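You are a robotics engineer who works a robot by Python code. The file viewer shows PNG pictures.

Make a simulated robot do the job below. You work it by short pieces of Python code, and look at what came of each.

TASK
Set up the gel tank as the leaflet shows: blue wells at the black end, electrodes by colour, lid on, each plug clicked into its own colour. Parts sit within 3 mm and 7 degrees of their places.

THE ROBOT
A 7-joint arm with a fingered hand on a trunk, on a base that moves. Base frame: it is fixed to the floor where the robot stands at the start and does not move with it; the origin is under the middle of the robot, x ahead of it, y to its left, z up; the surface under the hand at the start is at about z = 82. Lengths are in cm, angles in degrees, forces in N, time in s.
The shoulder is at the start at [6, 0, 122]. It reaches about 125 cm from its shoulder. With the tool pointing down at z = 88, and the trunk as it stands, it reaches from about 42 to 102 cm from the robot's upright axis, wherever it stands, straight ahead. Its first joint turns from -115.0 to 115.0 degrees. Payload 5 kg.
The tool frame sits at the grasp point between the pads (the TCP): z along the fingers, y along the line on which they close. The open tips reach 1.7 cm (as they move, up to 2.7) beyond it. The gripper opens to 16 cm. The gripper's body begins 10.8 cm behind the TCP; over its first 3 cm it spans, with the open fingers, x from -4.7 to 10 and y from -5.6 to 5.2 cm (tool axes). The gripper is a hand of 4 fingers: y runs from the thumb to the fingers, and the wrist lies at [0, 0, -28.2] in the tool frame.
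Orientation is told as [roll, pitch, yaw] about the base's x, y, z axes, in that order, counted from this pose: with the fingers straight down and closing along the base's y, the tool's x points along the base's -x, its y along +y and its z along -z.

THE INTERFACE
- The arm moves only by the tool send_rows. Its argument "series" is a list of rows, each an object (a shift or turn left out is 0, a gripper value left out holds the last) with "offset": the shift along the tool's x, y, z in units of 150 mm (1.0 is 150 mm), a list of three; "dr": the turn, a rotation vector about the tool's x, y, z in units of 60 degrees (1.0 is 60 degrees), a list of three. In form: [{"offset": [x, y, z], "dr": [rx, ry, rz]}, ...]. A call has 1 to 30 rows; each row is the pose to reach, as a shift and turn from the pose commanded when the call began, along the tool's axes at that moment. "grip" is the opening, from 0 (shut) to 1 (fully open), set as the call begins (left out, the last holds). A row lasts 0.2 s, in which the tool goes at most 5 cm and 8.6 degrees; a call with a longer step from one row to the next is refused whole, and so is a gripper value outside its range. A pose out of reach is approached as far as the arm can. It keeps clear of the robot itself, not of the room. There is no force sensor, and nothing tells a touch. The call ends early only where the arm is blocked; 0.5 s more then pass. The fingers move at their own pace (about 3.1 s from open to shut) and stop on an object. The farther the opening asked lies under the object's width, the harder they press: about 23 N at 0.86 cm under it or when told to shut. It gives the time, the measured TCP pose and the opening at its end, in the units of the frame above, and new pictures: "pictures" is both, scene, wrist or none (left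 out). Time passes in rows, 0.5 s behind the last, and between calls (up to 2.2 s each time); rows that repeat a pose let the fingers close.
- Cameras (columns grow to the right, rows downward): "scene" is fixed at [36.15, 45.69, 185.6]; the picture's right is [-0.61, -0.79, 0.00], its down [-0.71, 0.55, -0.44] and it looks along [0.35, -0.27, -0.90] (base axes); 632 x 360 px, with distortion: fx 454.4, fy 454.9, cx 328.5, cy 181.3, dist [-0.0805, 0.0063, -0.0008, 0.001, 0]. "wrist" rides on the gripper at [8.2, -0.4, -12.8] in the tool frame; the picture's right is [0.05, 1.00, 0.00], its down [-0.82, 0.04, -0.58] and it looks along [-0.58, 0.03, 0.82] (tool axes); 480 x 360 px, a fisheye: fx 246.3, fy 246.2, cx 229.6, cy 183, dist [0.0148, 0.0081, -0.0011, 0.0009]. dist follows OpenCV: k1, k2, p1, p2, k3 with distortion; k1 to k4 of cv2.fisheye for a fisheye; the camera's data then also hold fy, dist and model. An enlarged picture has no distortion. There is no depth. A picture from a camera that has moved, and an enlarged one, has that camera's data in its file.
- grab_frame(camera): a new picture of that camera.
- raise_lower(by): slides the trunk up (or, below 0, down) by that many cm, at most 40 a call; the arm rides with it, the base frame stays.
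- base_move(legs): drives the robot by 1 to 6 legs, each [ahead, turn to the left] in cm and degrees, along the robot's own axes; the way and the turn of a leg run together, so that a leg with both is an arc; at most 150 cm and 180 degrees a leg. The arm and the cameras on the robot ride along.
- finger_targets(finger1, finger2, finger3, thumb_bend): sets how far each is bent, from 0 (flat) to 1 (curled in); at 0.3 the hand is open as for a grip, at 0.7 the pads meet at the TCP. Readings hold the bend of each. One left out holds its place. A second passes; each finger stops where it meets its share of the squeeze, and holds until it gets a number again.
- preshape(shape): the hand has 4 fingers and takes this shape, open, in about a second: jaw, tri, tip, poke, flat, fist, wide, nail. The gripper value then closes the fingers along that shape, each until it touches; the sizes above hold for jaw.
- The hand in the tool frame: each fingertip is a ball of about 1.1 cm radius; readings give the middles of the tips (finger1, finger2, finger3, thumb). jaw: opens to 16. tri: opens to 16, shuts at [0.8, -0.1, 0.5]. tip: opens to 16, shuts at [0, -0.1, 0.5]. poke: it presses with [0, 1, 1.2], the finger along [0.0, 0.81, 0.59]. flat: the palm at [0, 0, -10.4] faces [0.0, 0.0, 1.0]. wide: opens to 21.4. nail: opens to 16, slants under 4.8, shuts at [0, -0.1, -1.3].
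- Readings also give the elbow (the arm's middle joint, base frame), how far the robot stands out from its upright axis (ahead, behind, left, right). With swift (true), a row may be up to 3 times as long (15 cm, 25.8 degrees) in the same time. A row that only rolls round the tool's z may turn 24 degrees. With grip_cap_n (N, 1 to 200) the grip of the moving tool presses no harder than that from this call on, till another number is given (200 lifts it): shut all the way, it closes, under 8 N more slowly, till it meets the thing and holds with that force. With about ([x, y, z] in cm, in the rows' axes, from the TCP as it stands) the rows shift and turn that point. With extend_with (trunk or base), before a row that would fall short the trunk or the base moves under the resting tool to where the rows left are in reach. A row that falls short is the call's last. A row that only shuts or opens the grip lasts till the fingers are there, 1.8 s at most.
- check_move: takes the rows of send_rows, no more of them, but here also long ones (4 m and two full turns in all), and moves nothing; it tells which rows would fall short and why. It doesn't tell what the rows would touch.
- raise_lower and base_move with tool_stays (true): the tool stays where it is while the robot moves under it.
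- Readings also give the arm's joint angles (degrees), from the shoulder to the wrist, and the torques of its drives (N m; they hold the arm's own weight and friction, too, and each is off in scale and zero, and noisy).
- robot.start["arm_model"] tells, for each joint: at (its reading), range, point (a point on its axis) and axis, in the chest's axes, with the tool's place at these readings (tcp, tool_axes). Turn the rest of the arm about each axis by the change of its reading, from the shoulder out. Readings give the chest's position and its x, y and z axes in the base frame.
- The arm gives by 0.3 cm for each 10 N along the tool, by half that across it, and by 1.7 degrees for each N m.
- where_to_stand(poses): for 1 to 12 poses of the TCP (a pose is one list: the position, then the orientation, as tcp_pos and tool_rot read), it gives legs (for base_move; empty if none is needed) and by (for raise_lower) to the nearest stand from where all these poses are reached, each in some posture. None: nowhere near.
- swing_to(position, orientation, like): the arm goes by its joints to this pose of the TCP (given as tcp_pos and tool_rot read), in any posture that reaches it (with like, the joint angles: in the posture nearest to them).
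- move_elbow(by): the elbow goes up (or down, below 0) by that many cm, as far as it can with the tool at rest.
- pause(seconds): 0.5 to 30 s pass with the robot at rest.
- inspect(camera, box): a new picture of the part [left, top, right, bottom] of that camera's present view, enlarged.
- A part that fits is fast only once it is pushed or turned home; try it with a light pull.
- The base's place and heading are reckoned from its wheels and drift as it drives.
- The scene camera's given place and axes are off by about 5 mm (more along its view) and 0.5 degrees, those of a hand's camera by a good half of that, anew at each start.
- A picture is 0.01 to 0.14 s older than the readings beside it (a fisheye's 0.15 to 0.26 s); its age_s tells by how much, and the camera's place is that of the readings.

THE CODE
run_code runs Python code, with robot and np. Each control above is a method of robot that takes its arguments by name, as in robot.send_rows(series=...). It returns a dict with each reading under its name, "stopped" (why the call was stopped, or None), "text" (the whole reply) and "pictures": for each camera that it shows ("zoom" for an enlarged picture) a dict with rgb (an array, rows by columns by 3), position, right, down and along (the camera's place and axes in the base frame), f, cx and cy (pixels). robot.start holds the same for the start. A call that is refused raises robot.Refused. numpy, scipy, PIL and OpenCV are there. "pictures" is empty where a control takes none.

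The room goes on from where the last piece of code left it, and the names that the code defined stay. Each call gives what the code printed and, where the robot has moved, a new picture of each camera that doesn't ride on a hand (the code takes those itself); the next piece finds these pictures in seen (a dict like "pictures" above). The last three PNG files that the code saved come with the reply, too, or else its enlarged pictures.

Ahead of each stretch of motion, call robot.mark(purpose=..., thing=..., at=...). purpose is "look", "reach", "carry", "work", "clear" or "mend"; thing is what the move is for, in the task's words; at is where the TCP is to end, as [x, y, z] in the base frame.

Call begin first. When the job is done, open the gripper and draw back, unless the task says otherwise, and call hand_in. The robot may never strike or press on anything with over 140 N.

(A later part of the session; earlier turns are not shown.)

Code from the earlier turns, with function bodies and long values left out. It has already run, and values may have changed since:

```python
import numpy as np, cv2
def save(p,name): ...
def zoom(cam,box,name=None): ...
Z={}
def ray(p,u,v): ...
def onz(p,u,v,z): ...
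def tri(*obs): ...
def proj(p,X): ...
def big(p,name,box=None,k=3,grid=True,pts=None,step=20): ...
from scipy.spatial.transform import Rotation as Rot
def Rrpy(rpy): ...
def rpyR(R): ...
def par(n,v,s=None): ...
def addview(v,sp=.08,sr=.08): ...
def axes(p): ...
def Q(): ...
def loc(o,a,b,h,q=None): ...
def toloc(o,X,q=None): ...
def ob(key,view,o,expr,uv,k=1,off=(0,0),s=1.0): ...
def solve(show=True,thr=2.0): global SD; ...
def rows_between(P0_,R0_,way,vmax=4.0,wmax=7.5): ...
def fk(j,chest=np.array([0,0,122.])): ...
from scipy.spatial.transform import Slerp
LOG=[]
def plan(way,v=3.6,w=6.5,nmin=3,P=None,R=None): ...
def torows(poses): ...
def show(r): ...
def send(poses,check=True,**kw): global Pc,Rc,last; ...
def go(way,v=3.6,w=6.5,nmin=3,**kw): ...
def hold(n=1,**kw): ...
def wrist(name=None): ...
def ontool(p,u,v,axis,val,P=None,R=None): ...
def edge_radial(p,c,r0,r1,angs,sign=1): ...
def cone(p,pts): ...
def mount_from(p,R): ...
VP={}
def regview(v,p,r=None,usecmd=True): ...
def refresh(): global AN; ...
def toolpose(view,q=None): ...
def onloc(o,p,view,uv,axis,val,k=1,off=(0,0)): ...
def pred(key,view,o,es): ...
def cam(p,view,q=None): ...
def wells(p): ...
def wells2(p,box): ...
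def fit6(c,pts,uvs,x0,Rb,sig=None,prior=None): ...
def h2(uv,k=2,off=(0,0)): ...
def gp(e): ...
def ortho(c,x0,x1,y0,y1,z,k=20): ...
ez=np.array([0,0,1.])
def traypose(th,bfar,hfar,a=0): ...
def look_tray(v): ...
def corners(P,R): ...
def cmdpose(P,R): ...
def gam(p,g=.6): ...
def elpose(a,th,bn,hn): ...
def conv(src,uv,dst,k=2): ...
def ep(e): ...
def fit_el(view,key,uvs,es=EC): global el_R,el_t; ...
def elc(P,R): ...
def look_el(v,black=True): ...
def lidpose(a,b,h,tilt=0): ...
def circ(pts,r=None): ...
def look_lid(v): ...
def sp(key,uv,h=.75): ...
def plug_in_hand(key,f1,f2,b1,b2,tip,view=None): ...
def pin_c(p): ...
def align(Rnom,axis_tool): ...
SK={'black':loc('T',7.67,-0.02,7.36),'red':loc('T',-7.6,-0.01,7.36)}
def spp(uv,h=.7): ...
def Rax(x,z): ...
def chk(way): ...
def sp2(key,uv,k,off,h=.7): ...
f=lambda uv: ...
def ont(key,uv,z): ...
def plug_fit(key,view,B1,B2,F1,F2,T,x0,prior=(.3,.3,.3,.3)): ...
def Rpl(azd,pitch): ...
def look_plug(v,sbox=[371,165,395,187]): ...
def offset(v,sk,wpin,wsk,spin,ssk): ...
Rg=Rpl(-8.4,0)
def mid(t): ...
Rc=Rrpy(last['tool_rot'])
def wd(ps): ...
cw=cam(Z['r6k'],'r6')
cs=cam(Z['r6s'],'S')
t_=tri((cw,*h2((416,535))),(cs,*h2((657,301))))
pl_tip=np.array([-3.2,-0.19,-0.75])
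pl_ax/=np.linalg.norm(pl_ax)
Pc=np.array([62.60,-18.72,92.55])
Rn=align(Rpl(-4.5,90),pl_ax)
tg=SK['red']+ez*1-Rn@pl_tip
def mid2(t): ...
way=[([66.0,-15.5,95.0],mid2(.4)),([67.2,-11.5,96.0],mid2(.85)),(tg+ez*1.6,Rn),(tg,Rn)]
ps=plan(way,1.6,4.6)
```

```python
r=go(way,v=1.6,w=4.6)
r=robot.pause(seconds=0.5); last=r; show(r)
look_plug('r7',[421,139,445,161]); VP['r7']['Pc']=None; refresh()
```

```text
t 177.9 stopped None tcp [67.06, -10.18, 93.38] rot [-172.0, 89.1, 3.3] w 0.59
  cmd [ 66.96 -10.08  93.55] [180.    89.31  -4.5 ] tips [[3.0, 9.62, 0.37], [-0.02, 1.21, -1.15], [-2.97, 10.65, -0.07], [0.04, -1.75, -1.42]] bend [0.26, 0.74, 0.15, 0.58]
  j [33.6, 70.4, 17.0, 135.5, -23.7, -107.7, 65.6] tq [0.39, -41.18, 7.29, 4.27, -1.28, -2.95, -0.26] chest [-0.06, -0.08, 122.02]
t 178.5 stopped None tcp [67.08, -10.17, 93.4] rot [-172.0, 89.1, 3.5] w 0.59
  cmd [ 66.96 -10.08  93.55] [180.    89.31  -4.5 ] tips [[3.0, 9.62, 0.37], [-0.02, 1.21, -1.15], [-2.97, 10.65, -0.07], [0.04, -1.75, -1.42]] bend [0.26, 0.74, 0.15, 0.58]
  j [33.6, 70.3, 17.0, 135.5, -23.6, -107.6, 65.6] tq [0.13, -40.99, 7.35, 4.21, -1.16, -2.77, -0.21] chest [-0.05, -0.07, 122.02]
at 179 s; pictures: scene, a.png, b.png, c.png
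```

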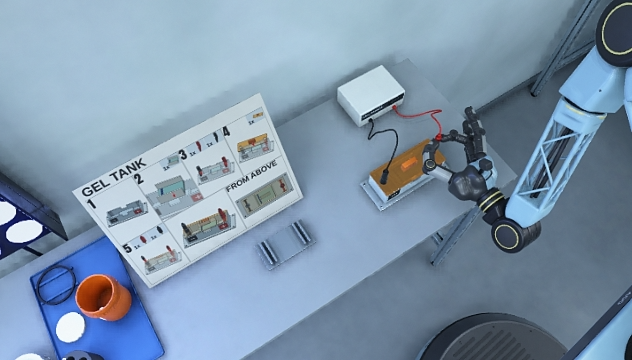

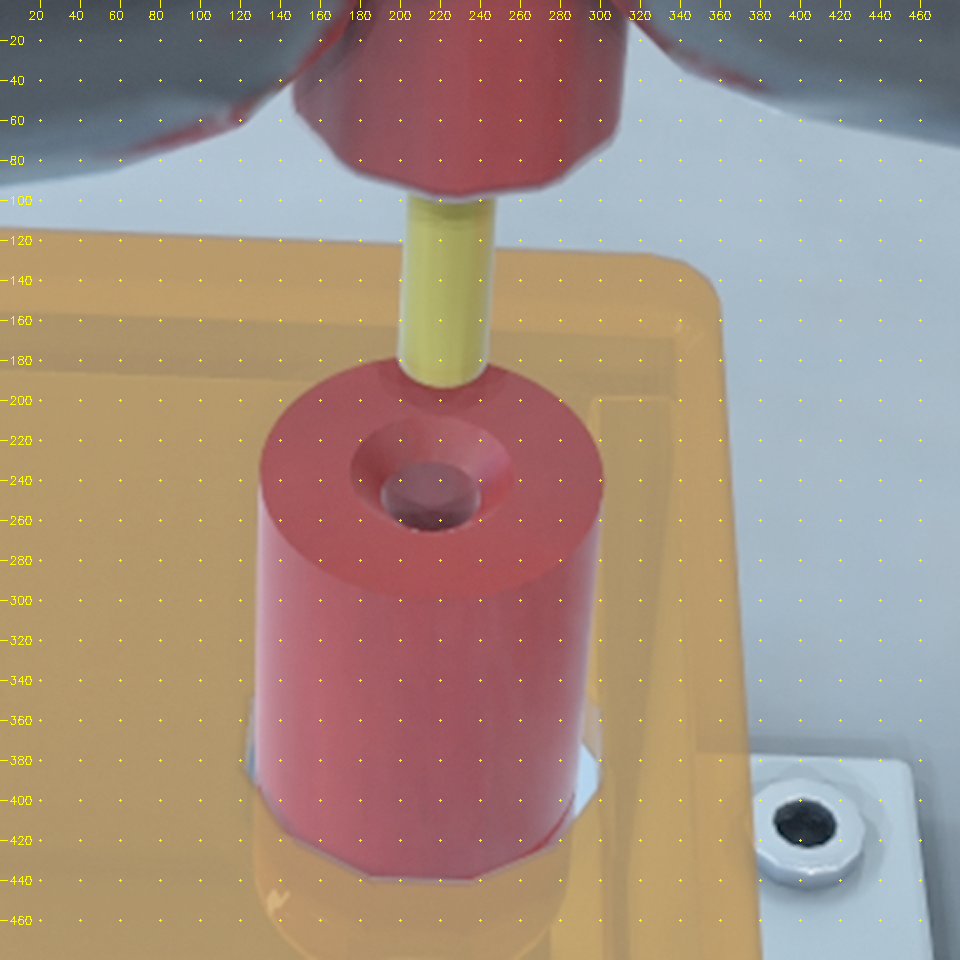

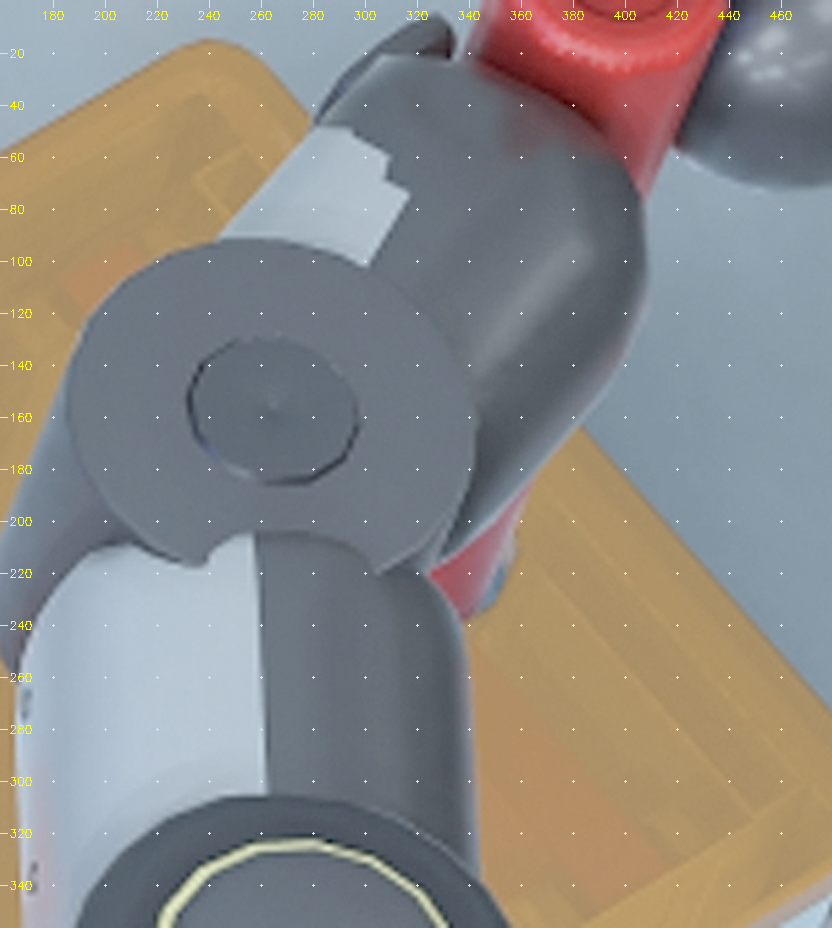

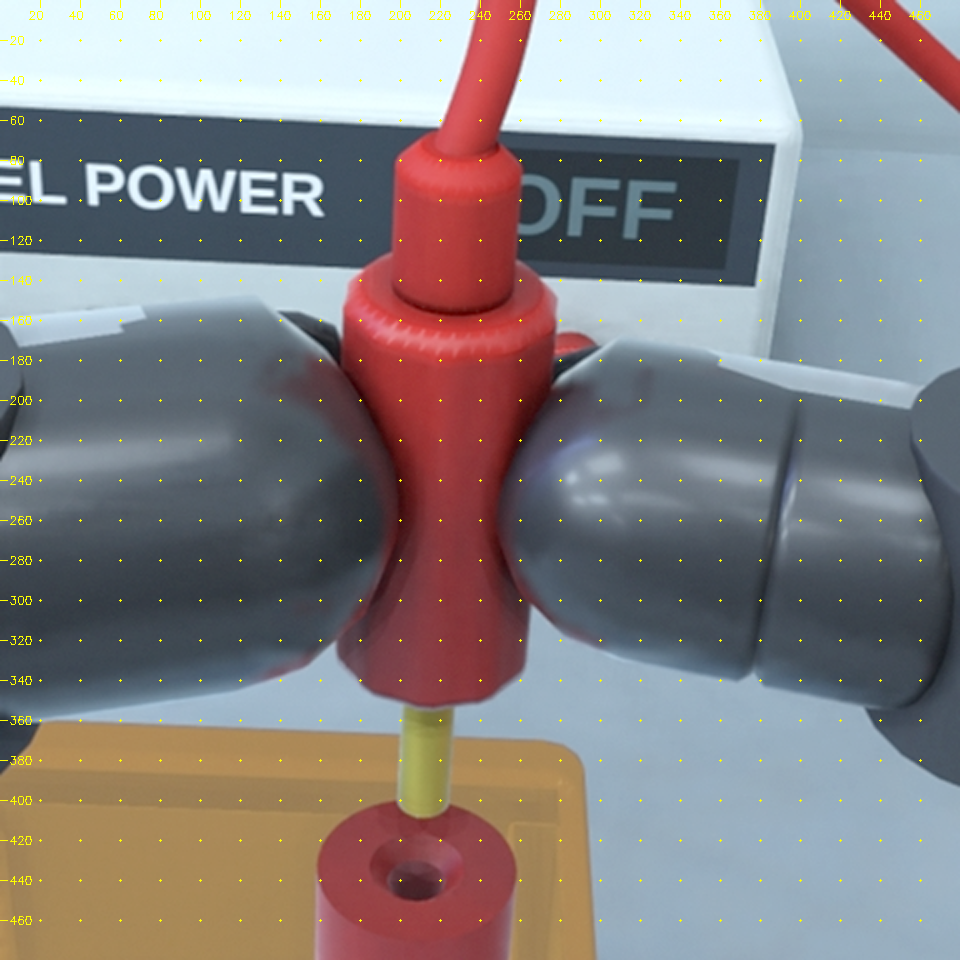

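```python
cw=cam(Z['r7w'],'r7'); ch=cam(Z['r7w'],'H'); P,R=toolpose('r7')
print('tool',P,rpyR(R),'tip by model',P+R@pl_tip, 'rel', P+R@pl_tip-SK['red'])
print('socket on plane',onloc('T',Z['r7w'],'r7',(432,474),2,7.36,2))
t_=tri((cw,*h2((432,474))),(cam(Z['r6k'],'r6'),*h2((416,535))),(cam(Z['r6s'],'S'),*h2((657,301)))); print(t_,toloc('T',t_[0]))
print('pred tip px',proj(ch,pl_tip[None])*2,'pred socket',proj(cw,SK['red'][None])*2)
# socket in tool frame from apparent size
for name,key,a,b in [('red',"r7w",(260,468),(604,482))]:
    c=cam(Z[key],'H'); o,d1=ray(c,*h2(a)); _,d2=ray(c,*h2(b)); ang=np.arccos(d1@d2); m=(d1+d2)/np.linalg.norm(d1+d2)
    for rad in (.79,.8,.81): print(rad,o+m*rad/np.sin(ang/2))
print('socket in tool by model',R.T@(SK['red']-P))
for v in ('v49','v50','v51','v52','v53'):
    Pb,Rb=toolpose(v); print(v,Pb,'black socket in tool',Rb.T@(SK['black']-Pb))
big(gam(Z['v49w'],.55),'a.png',k=2)
```

```text
tool [ 67.03 -10.17  93.41] [-173.89   89.15    1.53] tip by model [66.35 -9.91 90.19] rel [ 0.09 -0.08  0.85]
socket on plane [-7.64  0.31  7.36]
(array([66.28, -9.83, 89.51]), np.float64(0.1106315624358252)) [-7.59  0.01  7.53]
pred tip px [[445.35 371.6 ]] pred socket [[422.01 521.65]]
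0.79 [-3.83 -0.23 -0.76]
0.8 [-3.98 -0.22 -0.62]
0.81 [-4.13 -0.22 -0.47]
socket in tool by model [-4.05 -0.26 -0.86]
v49 [67.76  4.77 93.49] black socket in tool [-4.13 -0.17 -0.72]
v50 [67.88  4.74 92.18] black socket in tool [-2.83 -0.1  -0.81]
v51 [67.89  4.69 91.38] black socket in tool [-2.02 -0.13 -0.84]
v52 [67.81  4.71 90.96] black socket in tool [-1.61 -0.18 -0.78]
v53 [67.93  4.65 91.34] black socket in tool [-1.98 -0.14 -0.9 ]
at 179 s; pictures: a.png
```

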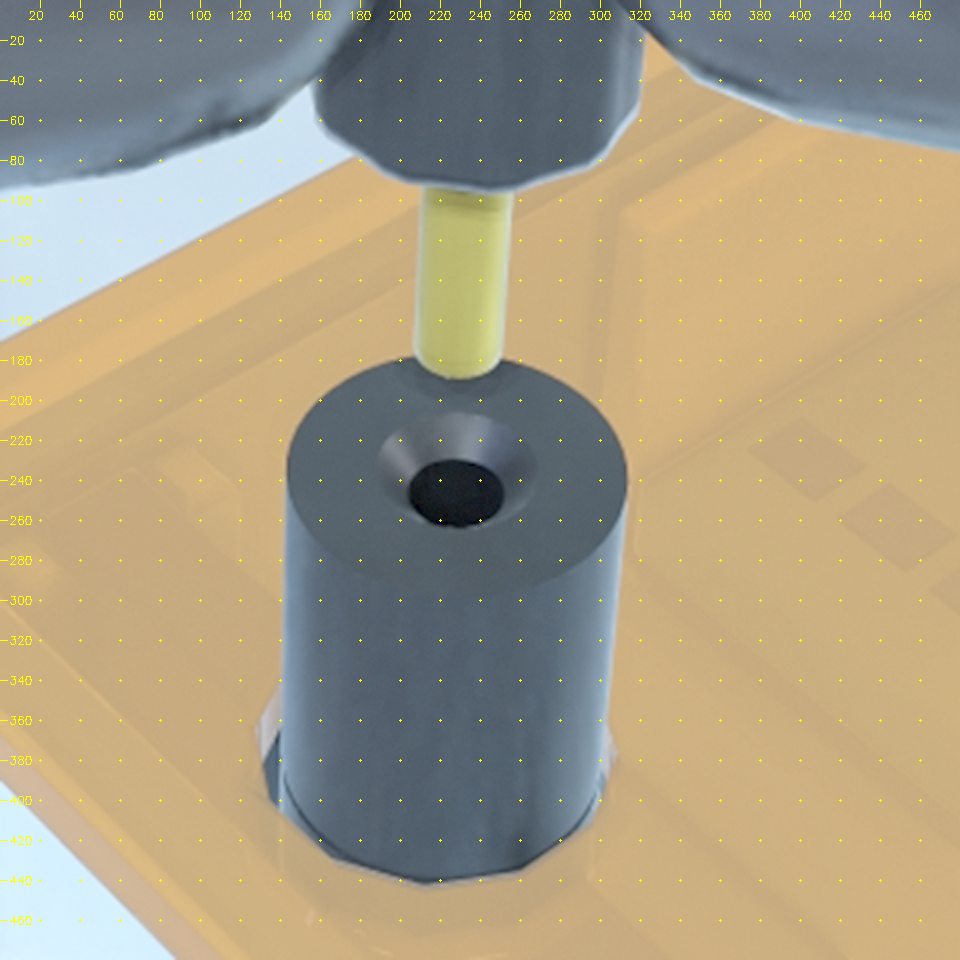

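```python
z7=Pc[2]; tq_free=np.array(last['joint torques'])
P0=Pc-Rc[:,1]*0.02
r=send([(P0-ez*h,Rc) for h in (0.3,0.7,1.05,1.3)])
r=robot.pause(seconds=0.5); last=r; show(r)
print('dtq',np.array(r['joint torques'])-tq_free)
look_plug('r8',[421,139,445,161]); VP['r8']['Pc']=None; refresh()
big(gam(Z['v50w'],.55),'b.png',k=2)
```

```text
t 179.6 stopped None tcp [66.83, -10.02, 92.18] rot [-171.1, 89.1, 4.3] w 0.58
  cmd [ 66.96 -10.06  92.25] [180.    89.31  -4.5 ] tips [[3.0, 9.62, 0.37], [-0.02, 1.21, -1.15], [-2.97, 10.65, -0.07], [0.04, -1.75, -1.42]] bend [0.26, 0.74, 0.15, 0.58]
  j [33.4, 71.9, 16.6, 134.5, -24.1, -108.2, 65.4] tq [-0.03, -39.59, 6.81, 4.12, -0.88, -2.08, -0.27] chest [-0.06, -0.06, 122.03]
t 180.2 stopped None tcp [66.84, -10.02, 92.18] rot [-171.6, 89.2, 3.9] w 0.58
  cmd [ 66.96 -10.06  92.25] [180.    89.31  -4.5 ] tips [[3.0, 9.62, 0.37], [-0.02, 1.21, -1.15], [-2.97, 10.65, -0.07], [0.04, -1.75, -1.42]] bend [0.26, 0.74, 0.15, 0.58]
  j [33.4, 71.8, 16.6, 134.5, -24.1, -108.1, 65.4] tq [-0.1, -39.61, 7.04, 4.42, -0.9, -2.12, -0.29] chest [-0.06, -0.06, 122.03]
dtq [-0.23  1.38 -0.31  0.21  0.26  0.65 -0.08]
at 180 s; pictures: scene, a.png, c.png, b.png
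```

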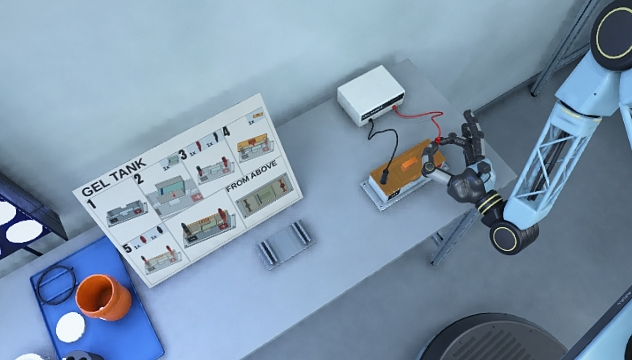

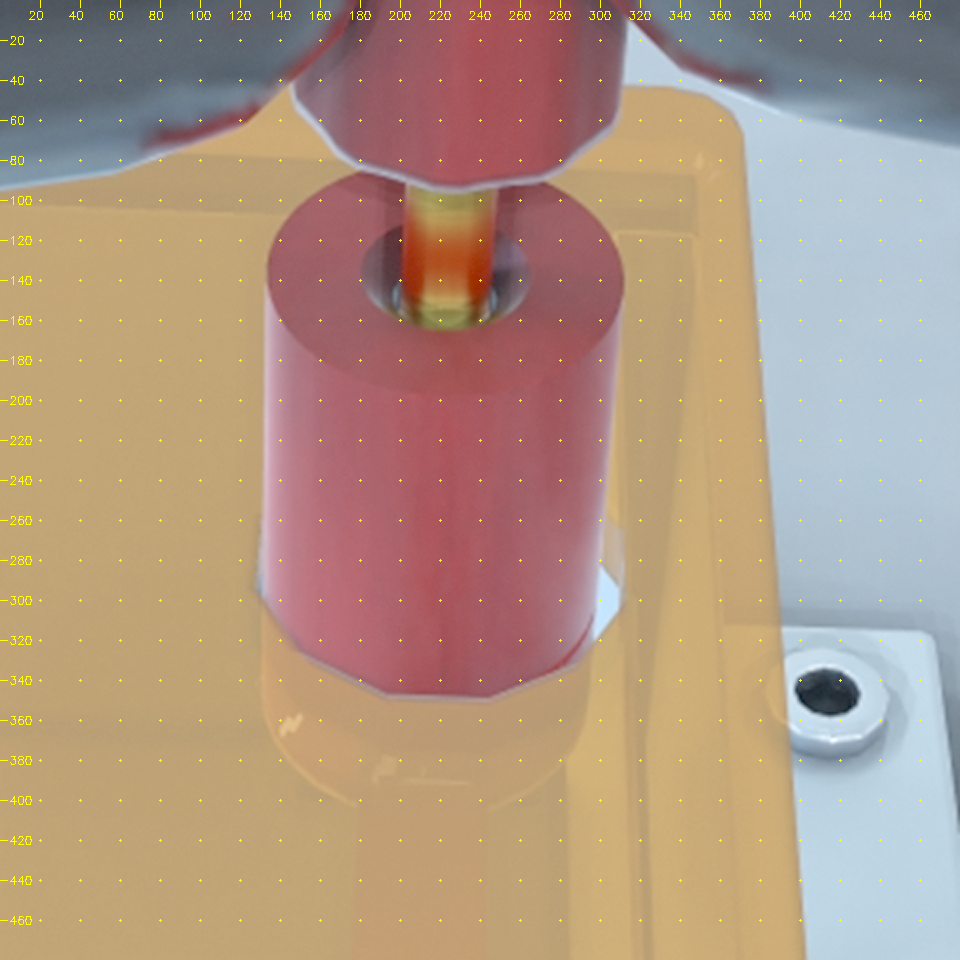

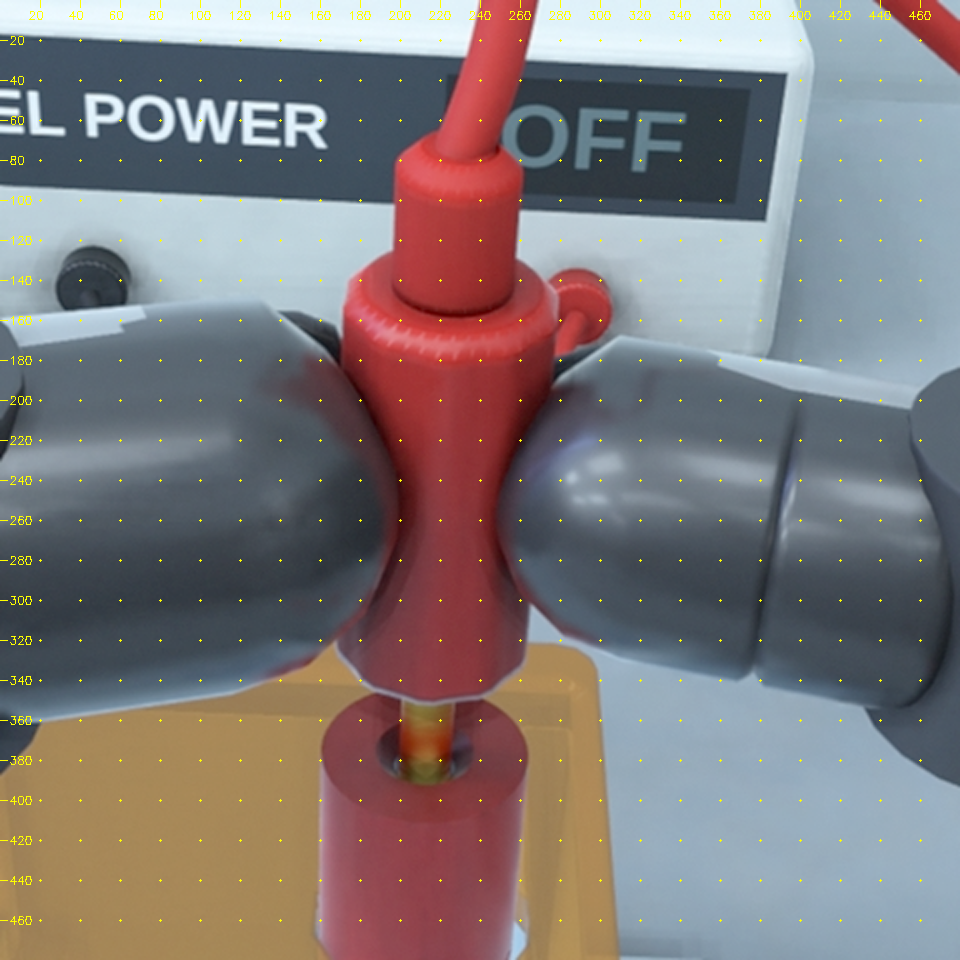

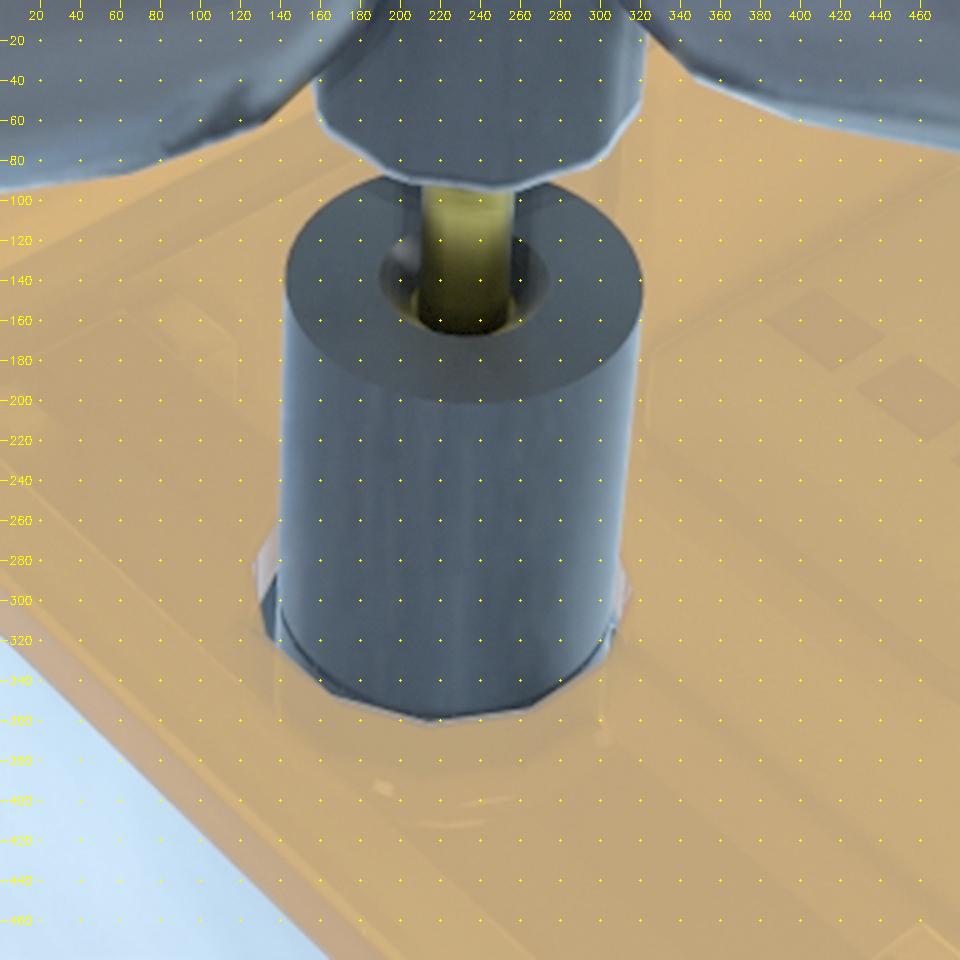

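```python
robot.mark(purpose='work',thing='red plug',at=[float(Pc[0]),float(Pc[1]),float(Pc[2]-1.5)])
P0=Pc.copy(); z8=P0[2]
r=send([(P0-ez*h,Rc) for h in (0.25,0.5,0.75,0.95)])
print('dtq',np.array(r['joint torques'])-tq_free)
Z['r9b']=zoom('wrist',[175,125,285,235]); big(gam(Z['r9b'],.7),'b.png',k=2)
d6=r['joint torques'][5]-tq_free[5]
if abs(d6)<6:
    r=send([(P0-ez*h,Rc) for h in (1.05,1.2,1.35,1.5)],grip=0,grip_cap_n=200)
    r=robot.pause(seconds=0.5); last=r; show(r)
    print('dtq',np.array(r['joint torques'])-tq_free)
Z['r10w']=zoom('wrist',[200,175,252,235]); Z['r10b']=zoom('wrist',[175,125,285,235])
big(gam(Z['r10w'],.6),'a.png',k=2); big(gam(Z['r10b'],.7),'c.png',k=2)
```

```text
t 181.5 stopped None tcp [66.73, -10.1, 91.36] rot [-172.2, 89.1, 3.1] w 0.58
  cmd [ 66.96 -10.06  91.3 ] [180.    89.31  -4.5 ] tips [[3.0, 9.62, 0.37], [-0.02, 1.21, -1.15], [-2.97, 10.65, -0.07], [0.04, -1.75, -1.42]] bend [0.26, 0.74, 0.15, 0.59]
  j [33.2, 73.0, 16.4, 133.7, -24.4, -108.5, 65.3] tq [-0.47, -34.89, 5.64, 5.14, -0.08, 0.07, -0.24] chest [-0.08, -0.06, 122.03]
dtq [-0.6   6.1  -1.71  0.93  1.08  2.84 -0.03]
t 182.5 stopped None tcp [66.81, -10.13, 90.98] rot [-170.9, 89.1, 4.5] w 0.49
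  cmd [ 66.96 -10.06  90.75] [180.    89.31  -4.5 ] tips [[3.02, 9.55, 0.55], [-0.02, 1.21, -1.15], [-3.12, 10.23, 0.18], [0.04, -1.75, -1.42]] bend [0.27, 0.74, 0.18, 0.59]
  j [33.2, 73.5, 16.3, 133.2, -24.6, -108.6, 65.3] tq [0.47, -31.61, 3.84, 6.03, 1.17, 2.82, -0.24] chest [-0.08, 0.01, 122.0]
t 183.0 stopped None tcp [66.81, -10.14, 90.98] rot [-169.6, 89.1, 5.8] w 0.49
  cmd [ 66.96 -10.06  90.75] [180.    89.31  -4.5 ] tips [[3.02, 9.55, 0.55], [-0.02, 1.21, -1.15], [-3.12, 10.23, 0.18], [0.04, -1.75, -1.42]] bend [0.27, 0.74, 0.18, 0.59]
  j [33.2, 73.4, 16.3, 133.3, -24.5, -108.5, 65.3] tq [-0.95, -31.23, 4.19, 6.48, 1.04, 2.29, -0.31] chest [-0.06, -0.0, 121.99]
dtq [-1.08  9.76 -3.16  2.27  2.2   5.06 -0.1 ]
at 183 s; pictures: scene, b.png, a.png, c.png
```

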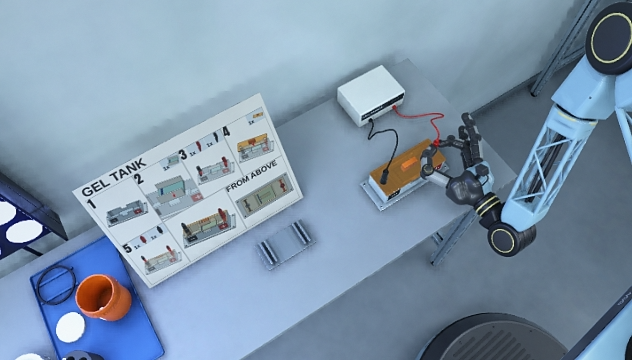

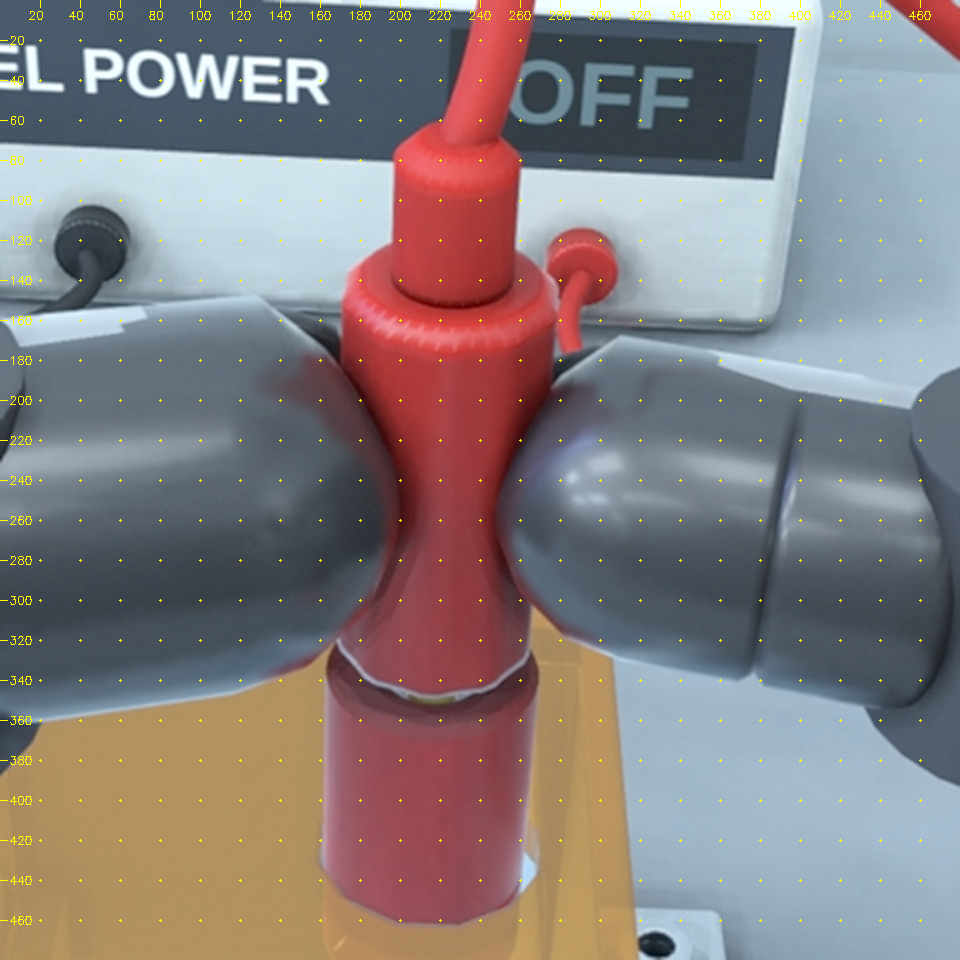

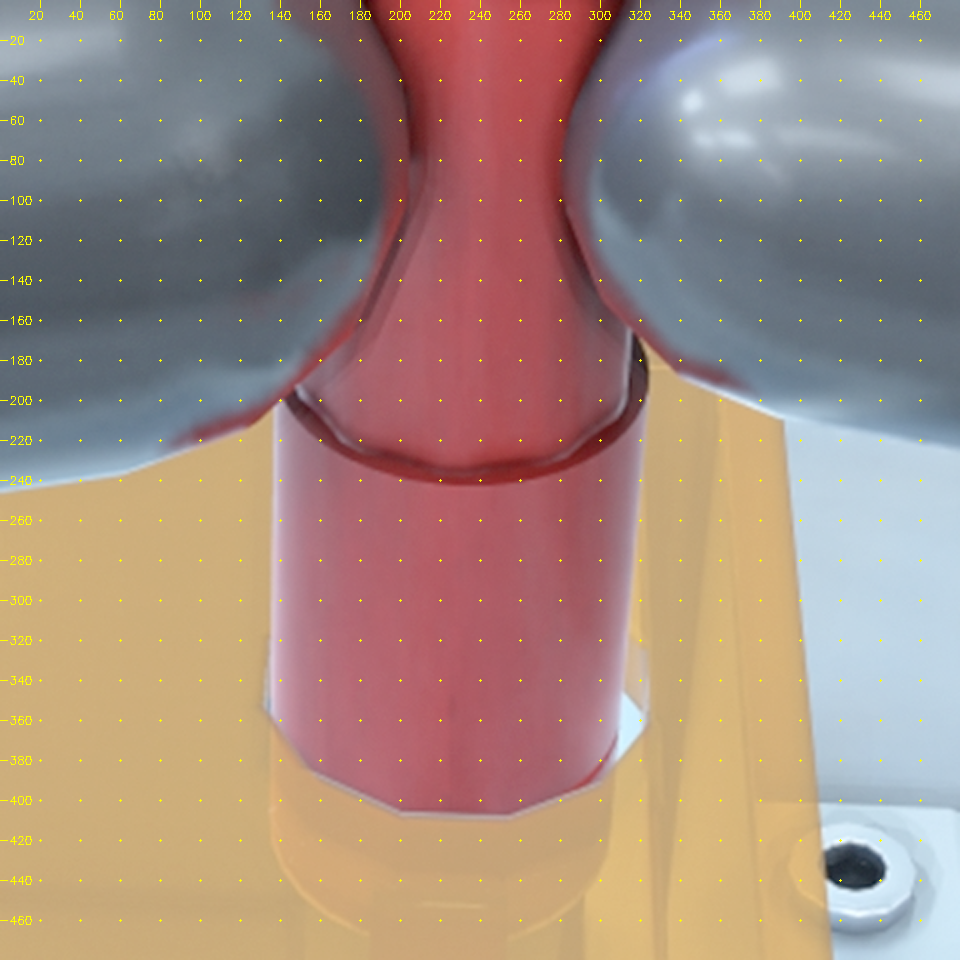

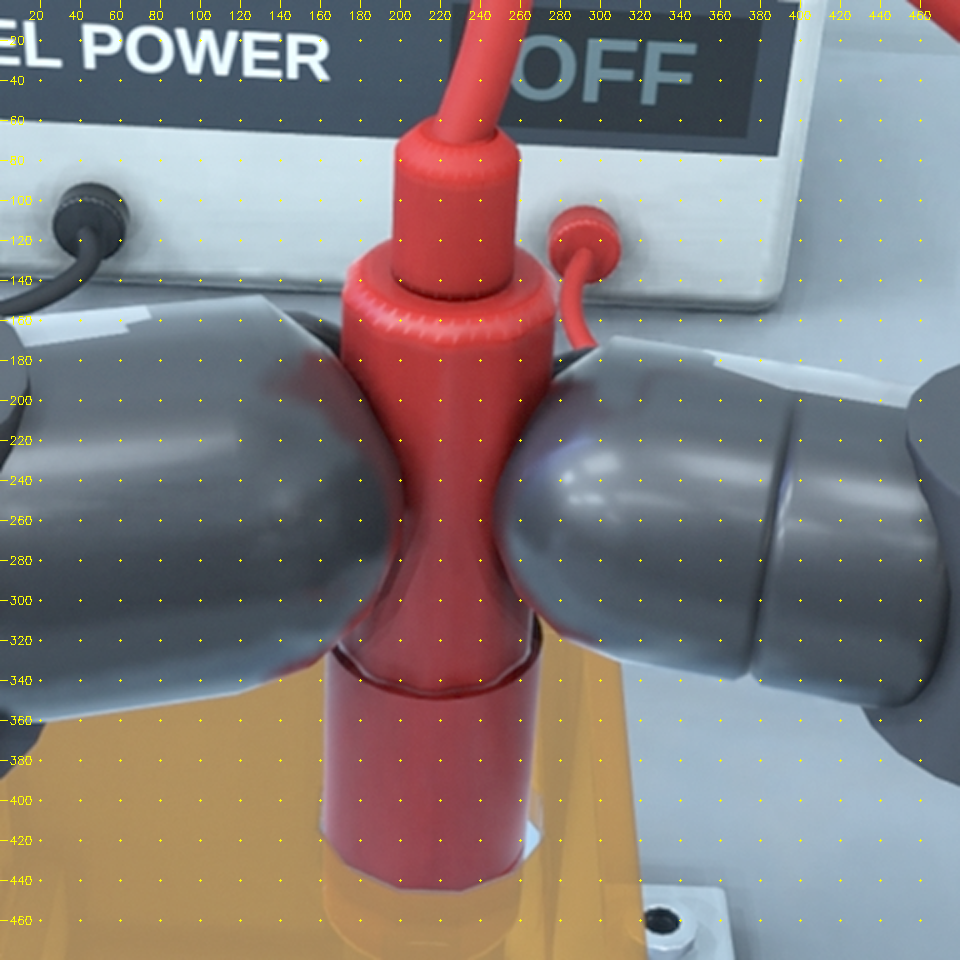

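```python
P0=Pc.copy()
r=send([(P0+ez*h,Rc) for h in (0.25,0.5,0.7)])
r=robot.pause(seconds=0.5); last=r; show(r)
print('dtq',np.array(r['joint torques'])-tq_free)
Z['r11w']=zoom('wrist',[200,175,252,235]); Z['r11b']=zoom('wrist',[175,125,285,235])
big(gam(Z['r11w'],.6),'a.png',k=2); big(gam(Z['r11b'],.7),'c.png',k=2)
```

```text
t 184.1 stopped None tcp [66.88, -10.03, 91.31] rot [-175.0, 89.2, 0.5] w 0.48
  cmd [ 66.96 -10.06  91.45] [180.    89.31  -4.5 ] tips [[3.02, 9.55, 0.55], [-0.02, 1.21, -1.15], [-3.12, 10.23, 0.18], [0.04, -1.75, -1.42]] bend [0.27, 0.74, 0.18, 0.59]
  j [33.3, 73.0, 16.4, 133.7, -24.4, -108.5, 65.2] tq [0.53, -41.15, 7.63, 4.32, -1.62, -3.04, -0.21] chest [0.04, 0.01, 121.94]
t 184.6 stopped None tcp [66.88, -10.03, 91.31] rot [-174.6, 89.1, 1.0] w 0.48
  cmd [ 66.96 -10.06  91.45] [180.    89.31  -4.5 ] tips [[3.02, 9.55, 0.55], [-0.02, 1.21, -1.15], [-3.12, 10.23, 0.18], [0.04, -1.75, -1.42]] bend [0.27, 0.74, 0.18, 0.59]
  j [33.3, 73.0, 16.4, 133.7, -24.4, -108.5, 65.2] tq [-0.29, -40.5, 8.04, 4.6, -1.52, -3.06, -0.23] chest [0.04, 0.01, 121.94]
dtq [-0.42  0.49  0.69  0.39 -0.36 -0.29 -0.02]
at 185 s; pictures: scene, a.png, c.png
```

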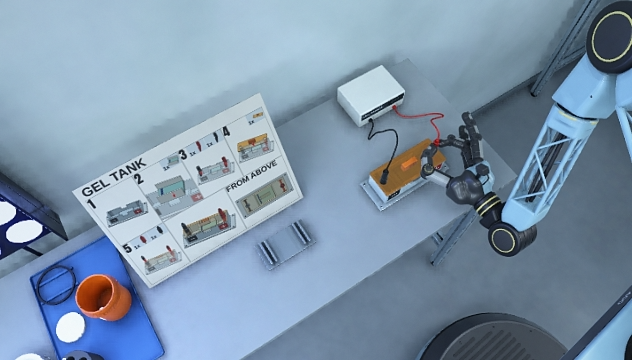

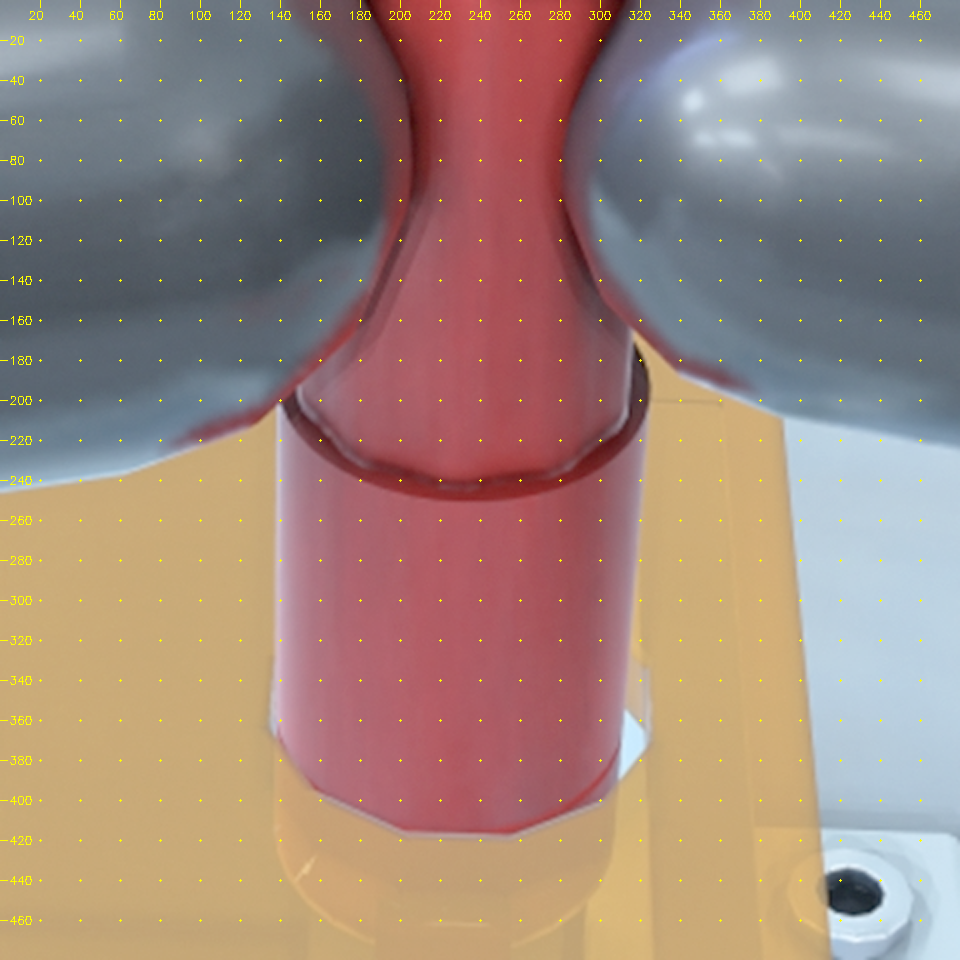

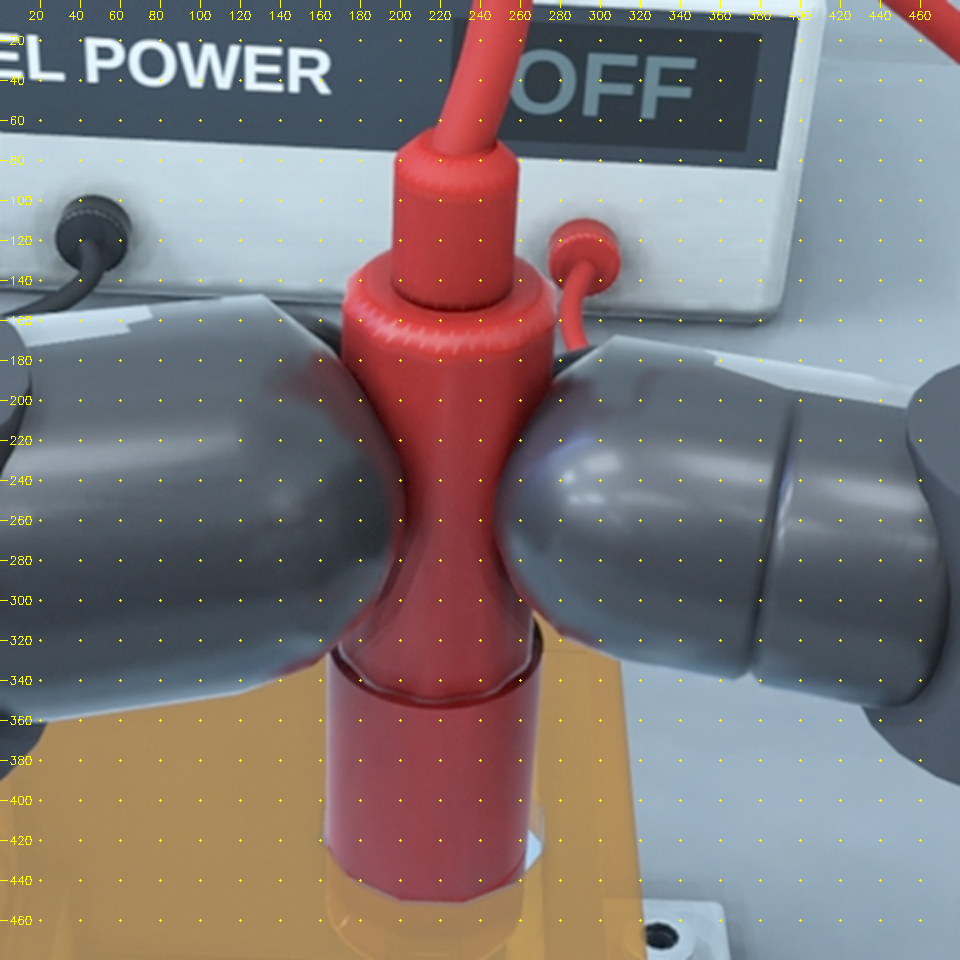

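```python
P0=Pc.copy()
r=send([(P0-ez*h,Rc) for h in (0.2,0.42,0.5,0.33)])
print('dtq',np.array(r['joint torques'])-tq_free)
tz=Rc[:,2].copy(); tz[2]=0; tz/=np.linalg.norm(tz)
way=[(Pc-tz*2.5+ez*.2,Rc),(Pc-tz*5.5+ez*1.2,Rc)]
print(wd(plan(way,1.5)), robot.check_move(series=torows(plan(way,1.5)))['text'])
robot.mark(purpose='clear',thing='red plug',at=[float(x) for x in way[-1][0]])
r=hold(1,grip=2.8/16)
Z['r12b']=zoom('wrist',[175,125,285,235]); big(gam(Z['r12b'],.7),'c.png',k=2)
```

```text
t 185.5 stopped None tcp [66.92, -10.09, 91.04] rot [-171.1, 89.0, 4.2] w 0.47
  cmd [ 66.96 -10.06  91.12] [180.    89.31  -4.5 ] tips [[3.02, 9.55, 0.55], [-0.02, 1.21, -1.15], [-3.12, 10.23, 0.18], [0.04, -1.75, -1.42]] bend [0.27, 0.74, 0.18, 0.59]
  j [33.2, 73.3, 16.4, 133.4, -24.5, -108.5, 65.2] tq [0.07, -37.18, 7.09, 5.59, -0.62, -1.06, -0.28] chest [0.01, 0.01, 121.95]
dtq [-0.06  3.81 -0.26  1.38  0.54  1.71 -0.07]
[45.7, 44.8, 43.6, 42.3, 41.5, 41.3] every row is in reach
fingertips at the last pose, as now bent (base frame): [[61.1, -19.1, 95.2], [60.1, -10.7, 92.2], [60.8, -19.9, 89.2], [60.1, -7.8, 92.2]]
t 187.2 stopped None tcp [66.81, -10.04, 91.05] rot [-172.1, 89.2, 3.3] w 2.83
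  cmd [ 66.96 -10.06  91.12] [180.    89.31  -4.5 ] tips [[2.97, 12.19, -1.23], [0.12, 2.52, -1.17], [-3.04, 12.37, -1.32], [0.05, -2.7, -1.41]] bend [0.03, 0.68, 0.02, 0.53]
  j [33.2, 73.5, 16.3, 133.4, -24.6, -108.6, 65.2] tq [0.4, -40.79, 7.27, 4.26, -1.24, -2.76, -0.18] chest [0.03, 0.01, 121.94]
at 187 s; pictures: scene, c.png
```

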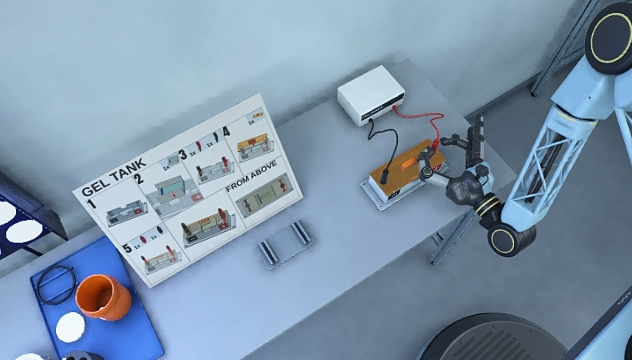

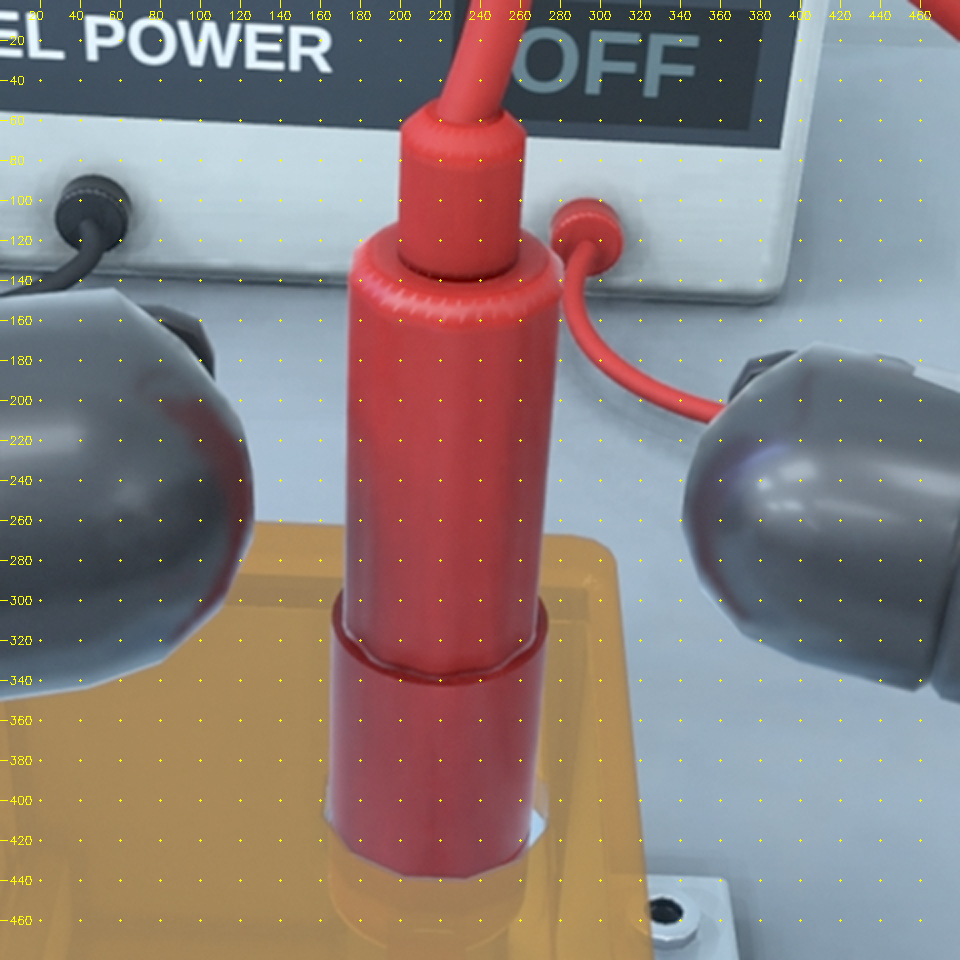

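```python
Rf=Rpl(25,82); Pf=np.array([56.,-18,98])
way=[(Pc-tz*2.5+ez*.3,Rc),(Pc-tz*5.0+ez*1.3,Rc),(Pf,Rf)]
ps=plan(way,2.4,5); print(len(ps),wd(ps)); print(robot.check_move(series=torows(ps))['text'])
robot.mark(purpose='clear',thing='red plug',at=[float(x) for x in Pf])
r=send(ps,grip=0.5)
r=robot.pause(seconds=0.5); last=r; show(r)
wrist('a.png')
Z['fin_s']=zoom('scene',[360,115,460,215]); big(gam(Z['fin_s'],.8),'b.png',k=2,grid=False)
```

```text
11 [45.5, 44.2, 42.0, 40.3, 39.2, 38.6, 38.8, 39.9, 41.7, 43.1, 43.6]
every row is in reach
fingertips at the last pose, as now bent (base frame): [[60.4, -29.4, 101.0], [55.9, -20.8, 98.0], [59.6, -29.9, 95.0], [53.5, -16.1, 98.1]]
t 189.8 stopped None tcp [55.78, -17.98, 97.72] rot [-0.7, 82.1, -155.8] w 7.96
  cmd [ 56. -18.  98.] [   0.   82. -155.] tips [[3.06, 12.51, -1.51], [0.06, 5.13, 0.58], [-3.04, 12.37, -1.32], [-0.06, -5.4, 0.41]] bend [0.01, 0.5, 0.02, 0.5]
  j [52.6, 54.2, 2.1, 136.7, -74.7, -83.2, 79.0] tq [0.01, -37.42, 4.55, 1.85, -0.64, -2.89, -0.31] chest [0.04, 0.05, 122.21]
t 190.3 stopped None tcp [55.8, -17.95, 97.7] rot [-0.1, 82.1, -155.4] w 7.96
  cmd [ 56. -18.  98.] [   0.   82. -155.] tips [[3.06, 12.51, -1.51], [0.06, 5.13, 0.58], [-3.04, 12.37, -1.32], [-0.06, -5.4, 0.41]] bend [0.01, 0.5, 0.02, 0.5]
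  j [52.6, 54.3, 2.2, 136.8, -74.5, -83.2, 78.8] tq [0.08, -37.92, 4.31, 1.72, -0.47, -3.03, -0.31] chest [0.06, 0.05, 122.21]
at 190 s; pictures: scene, a.png, b.png
```

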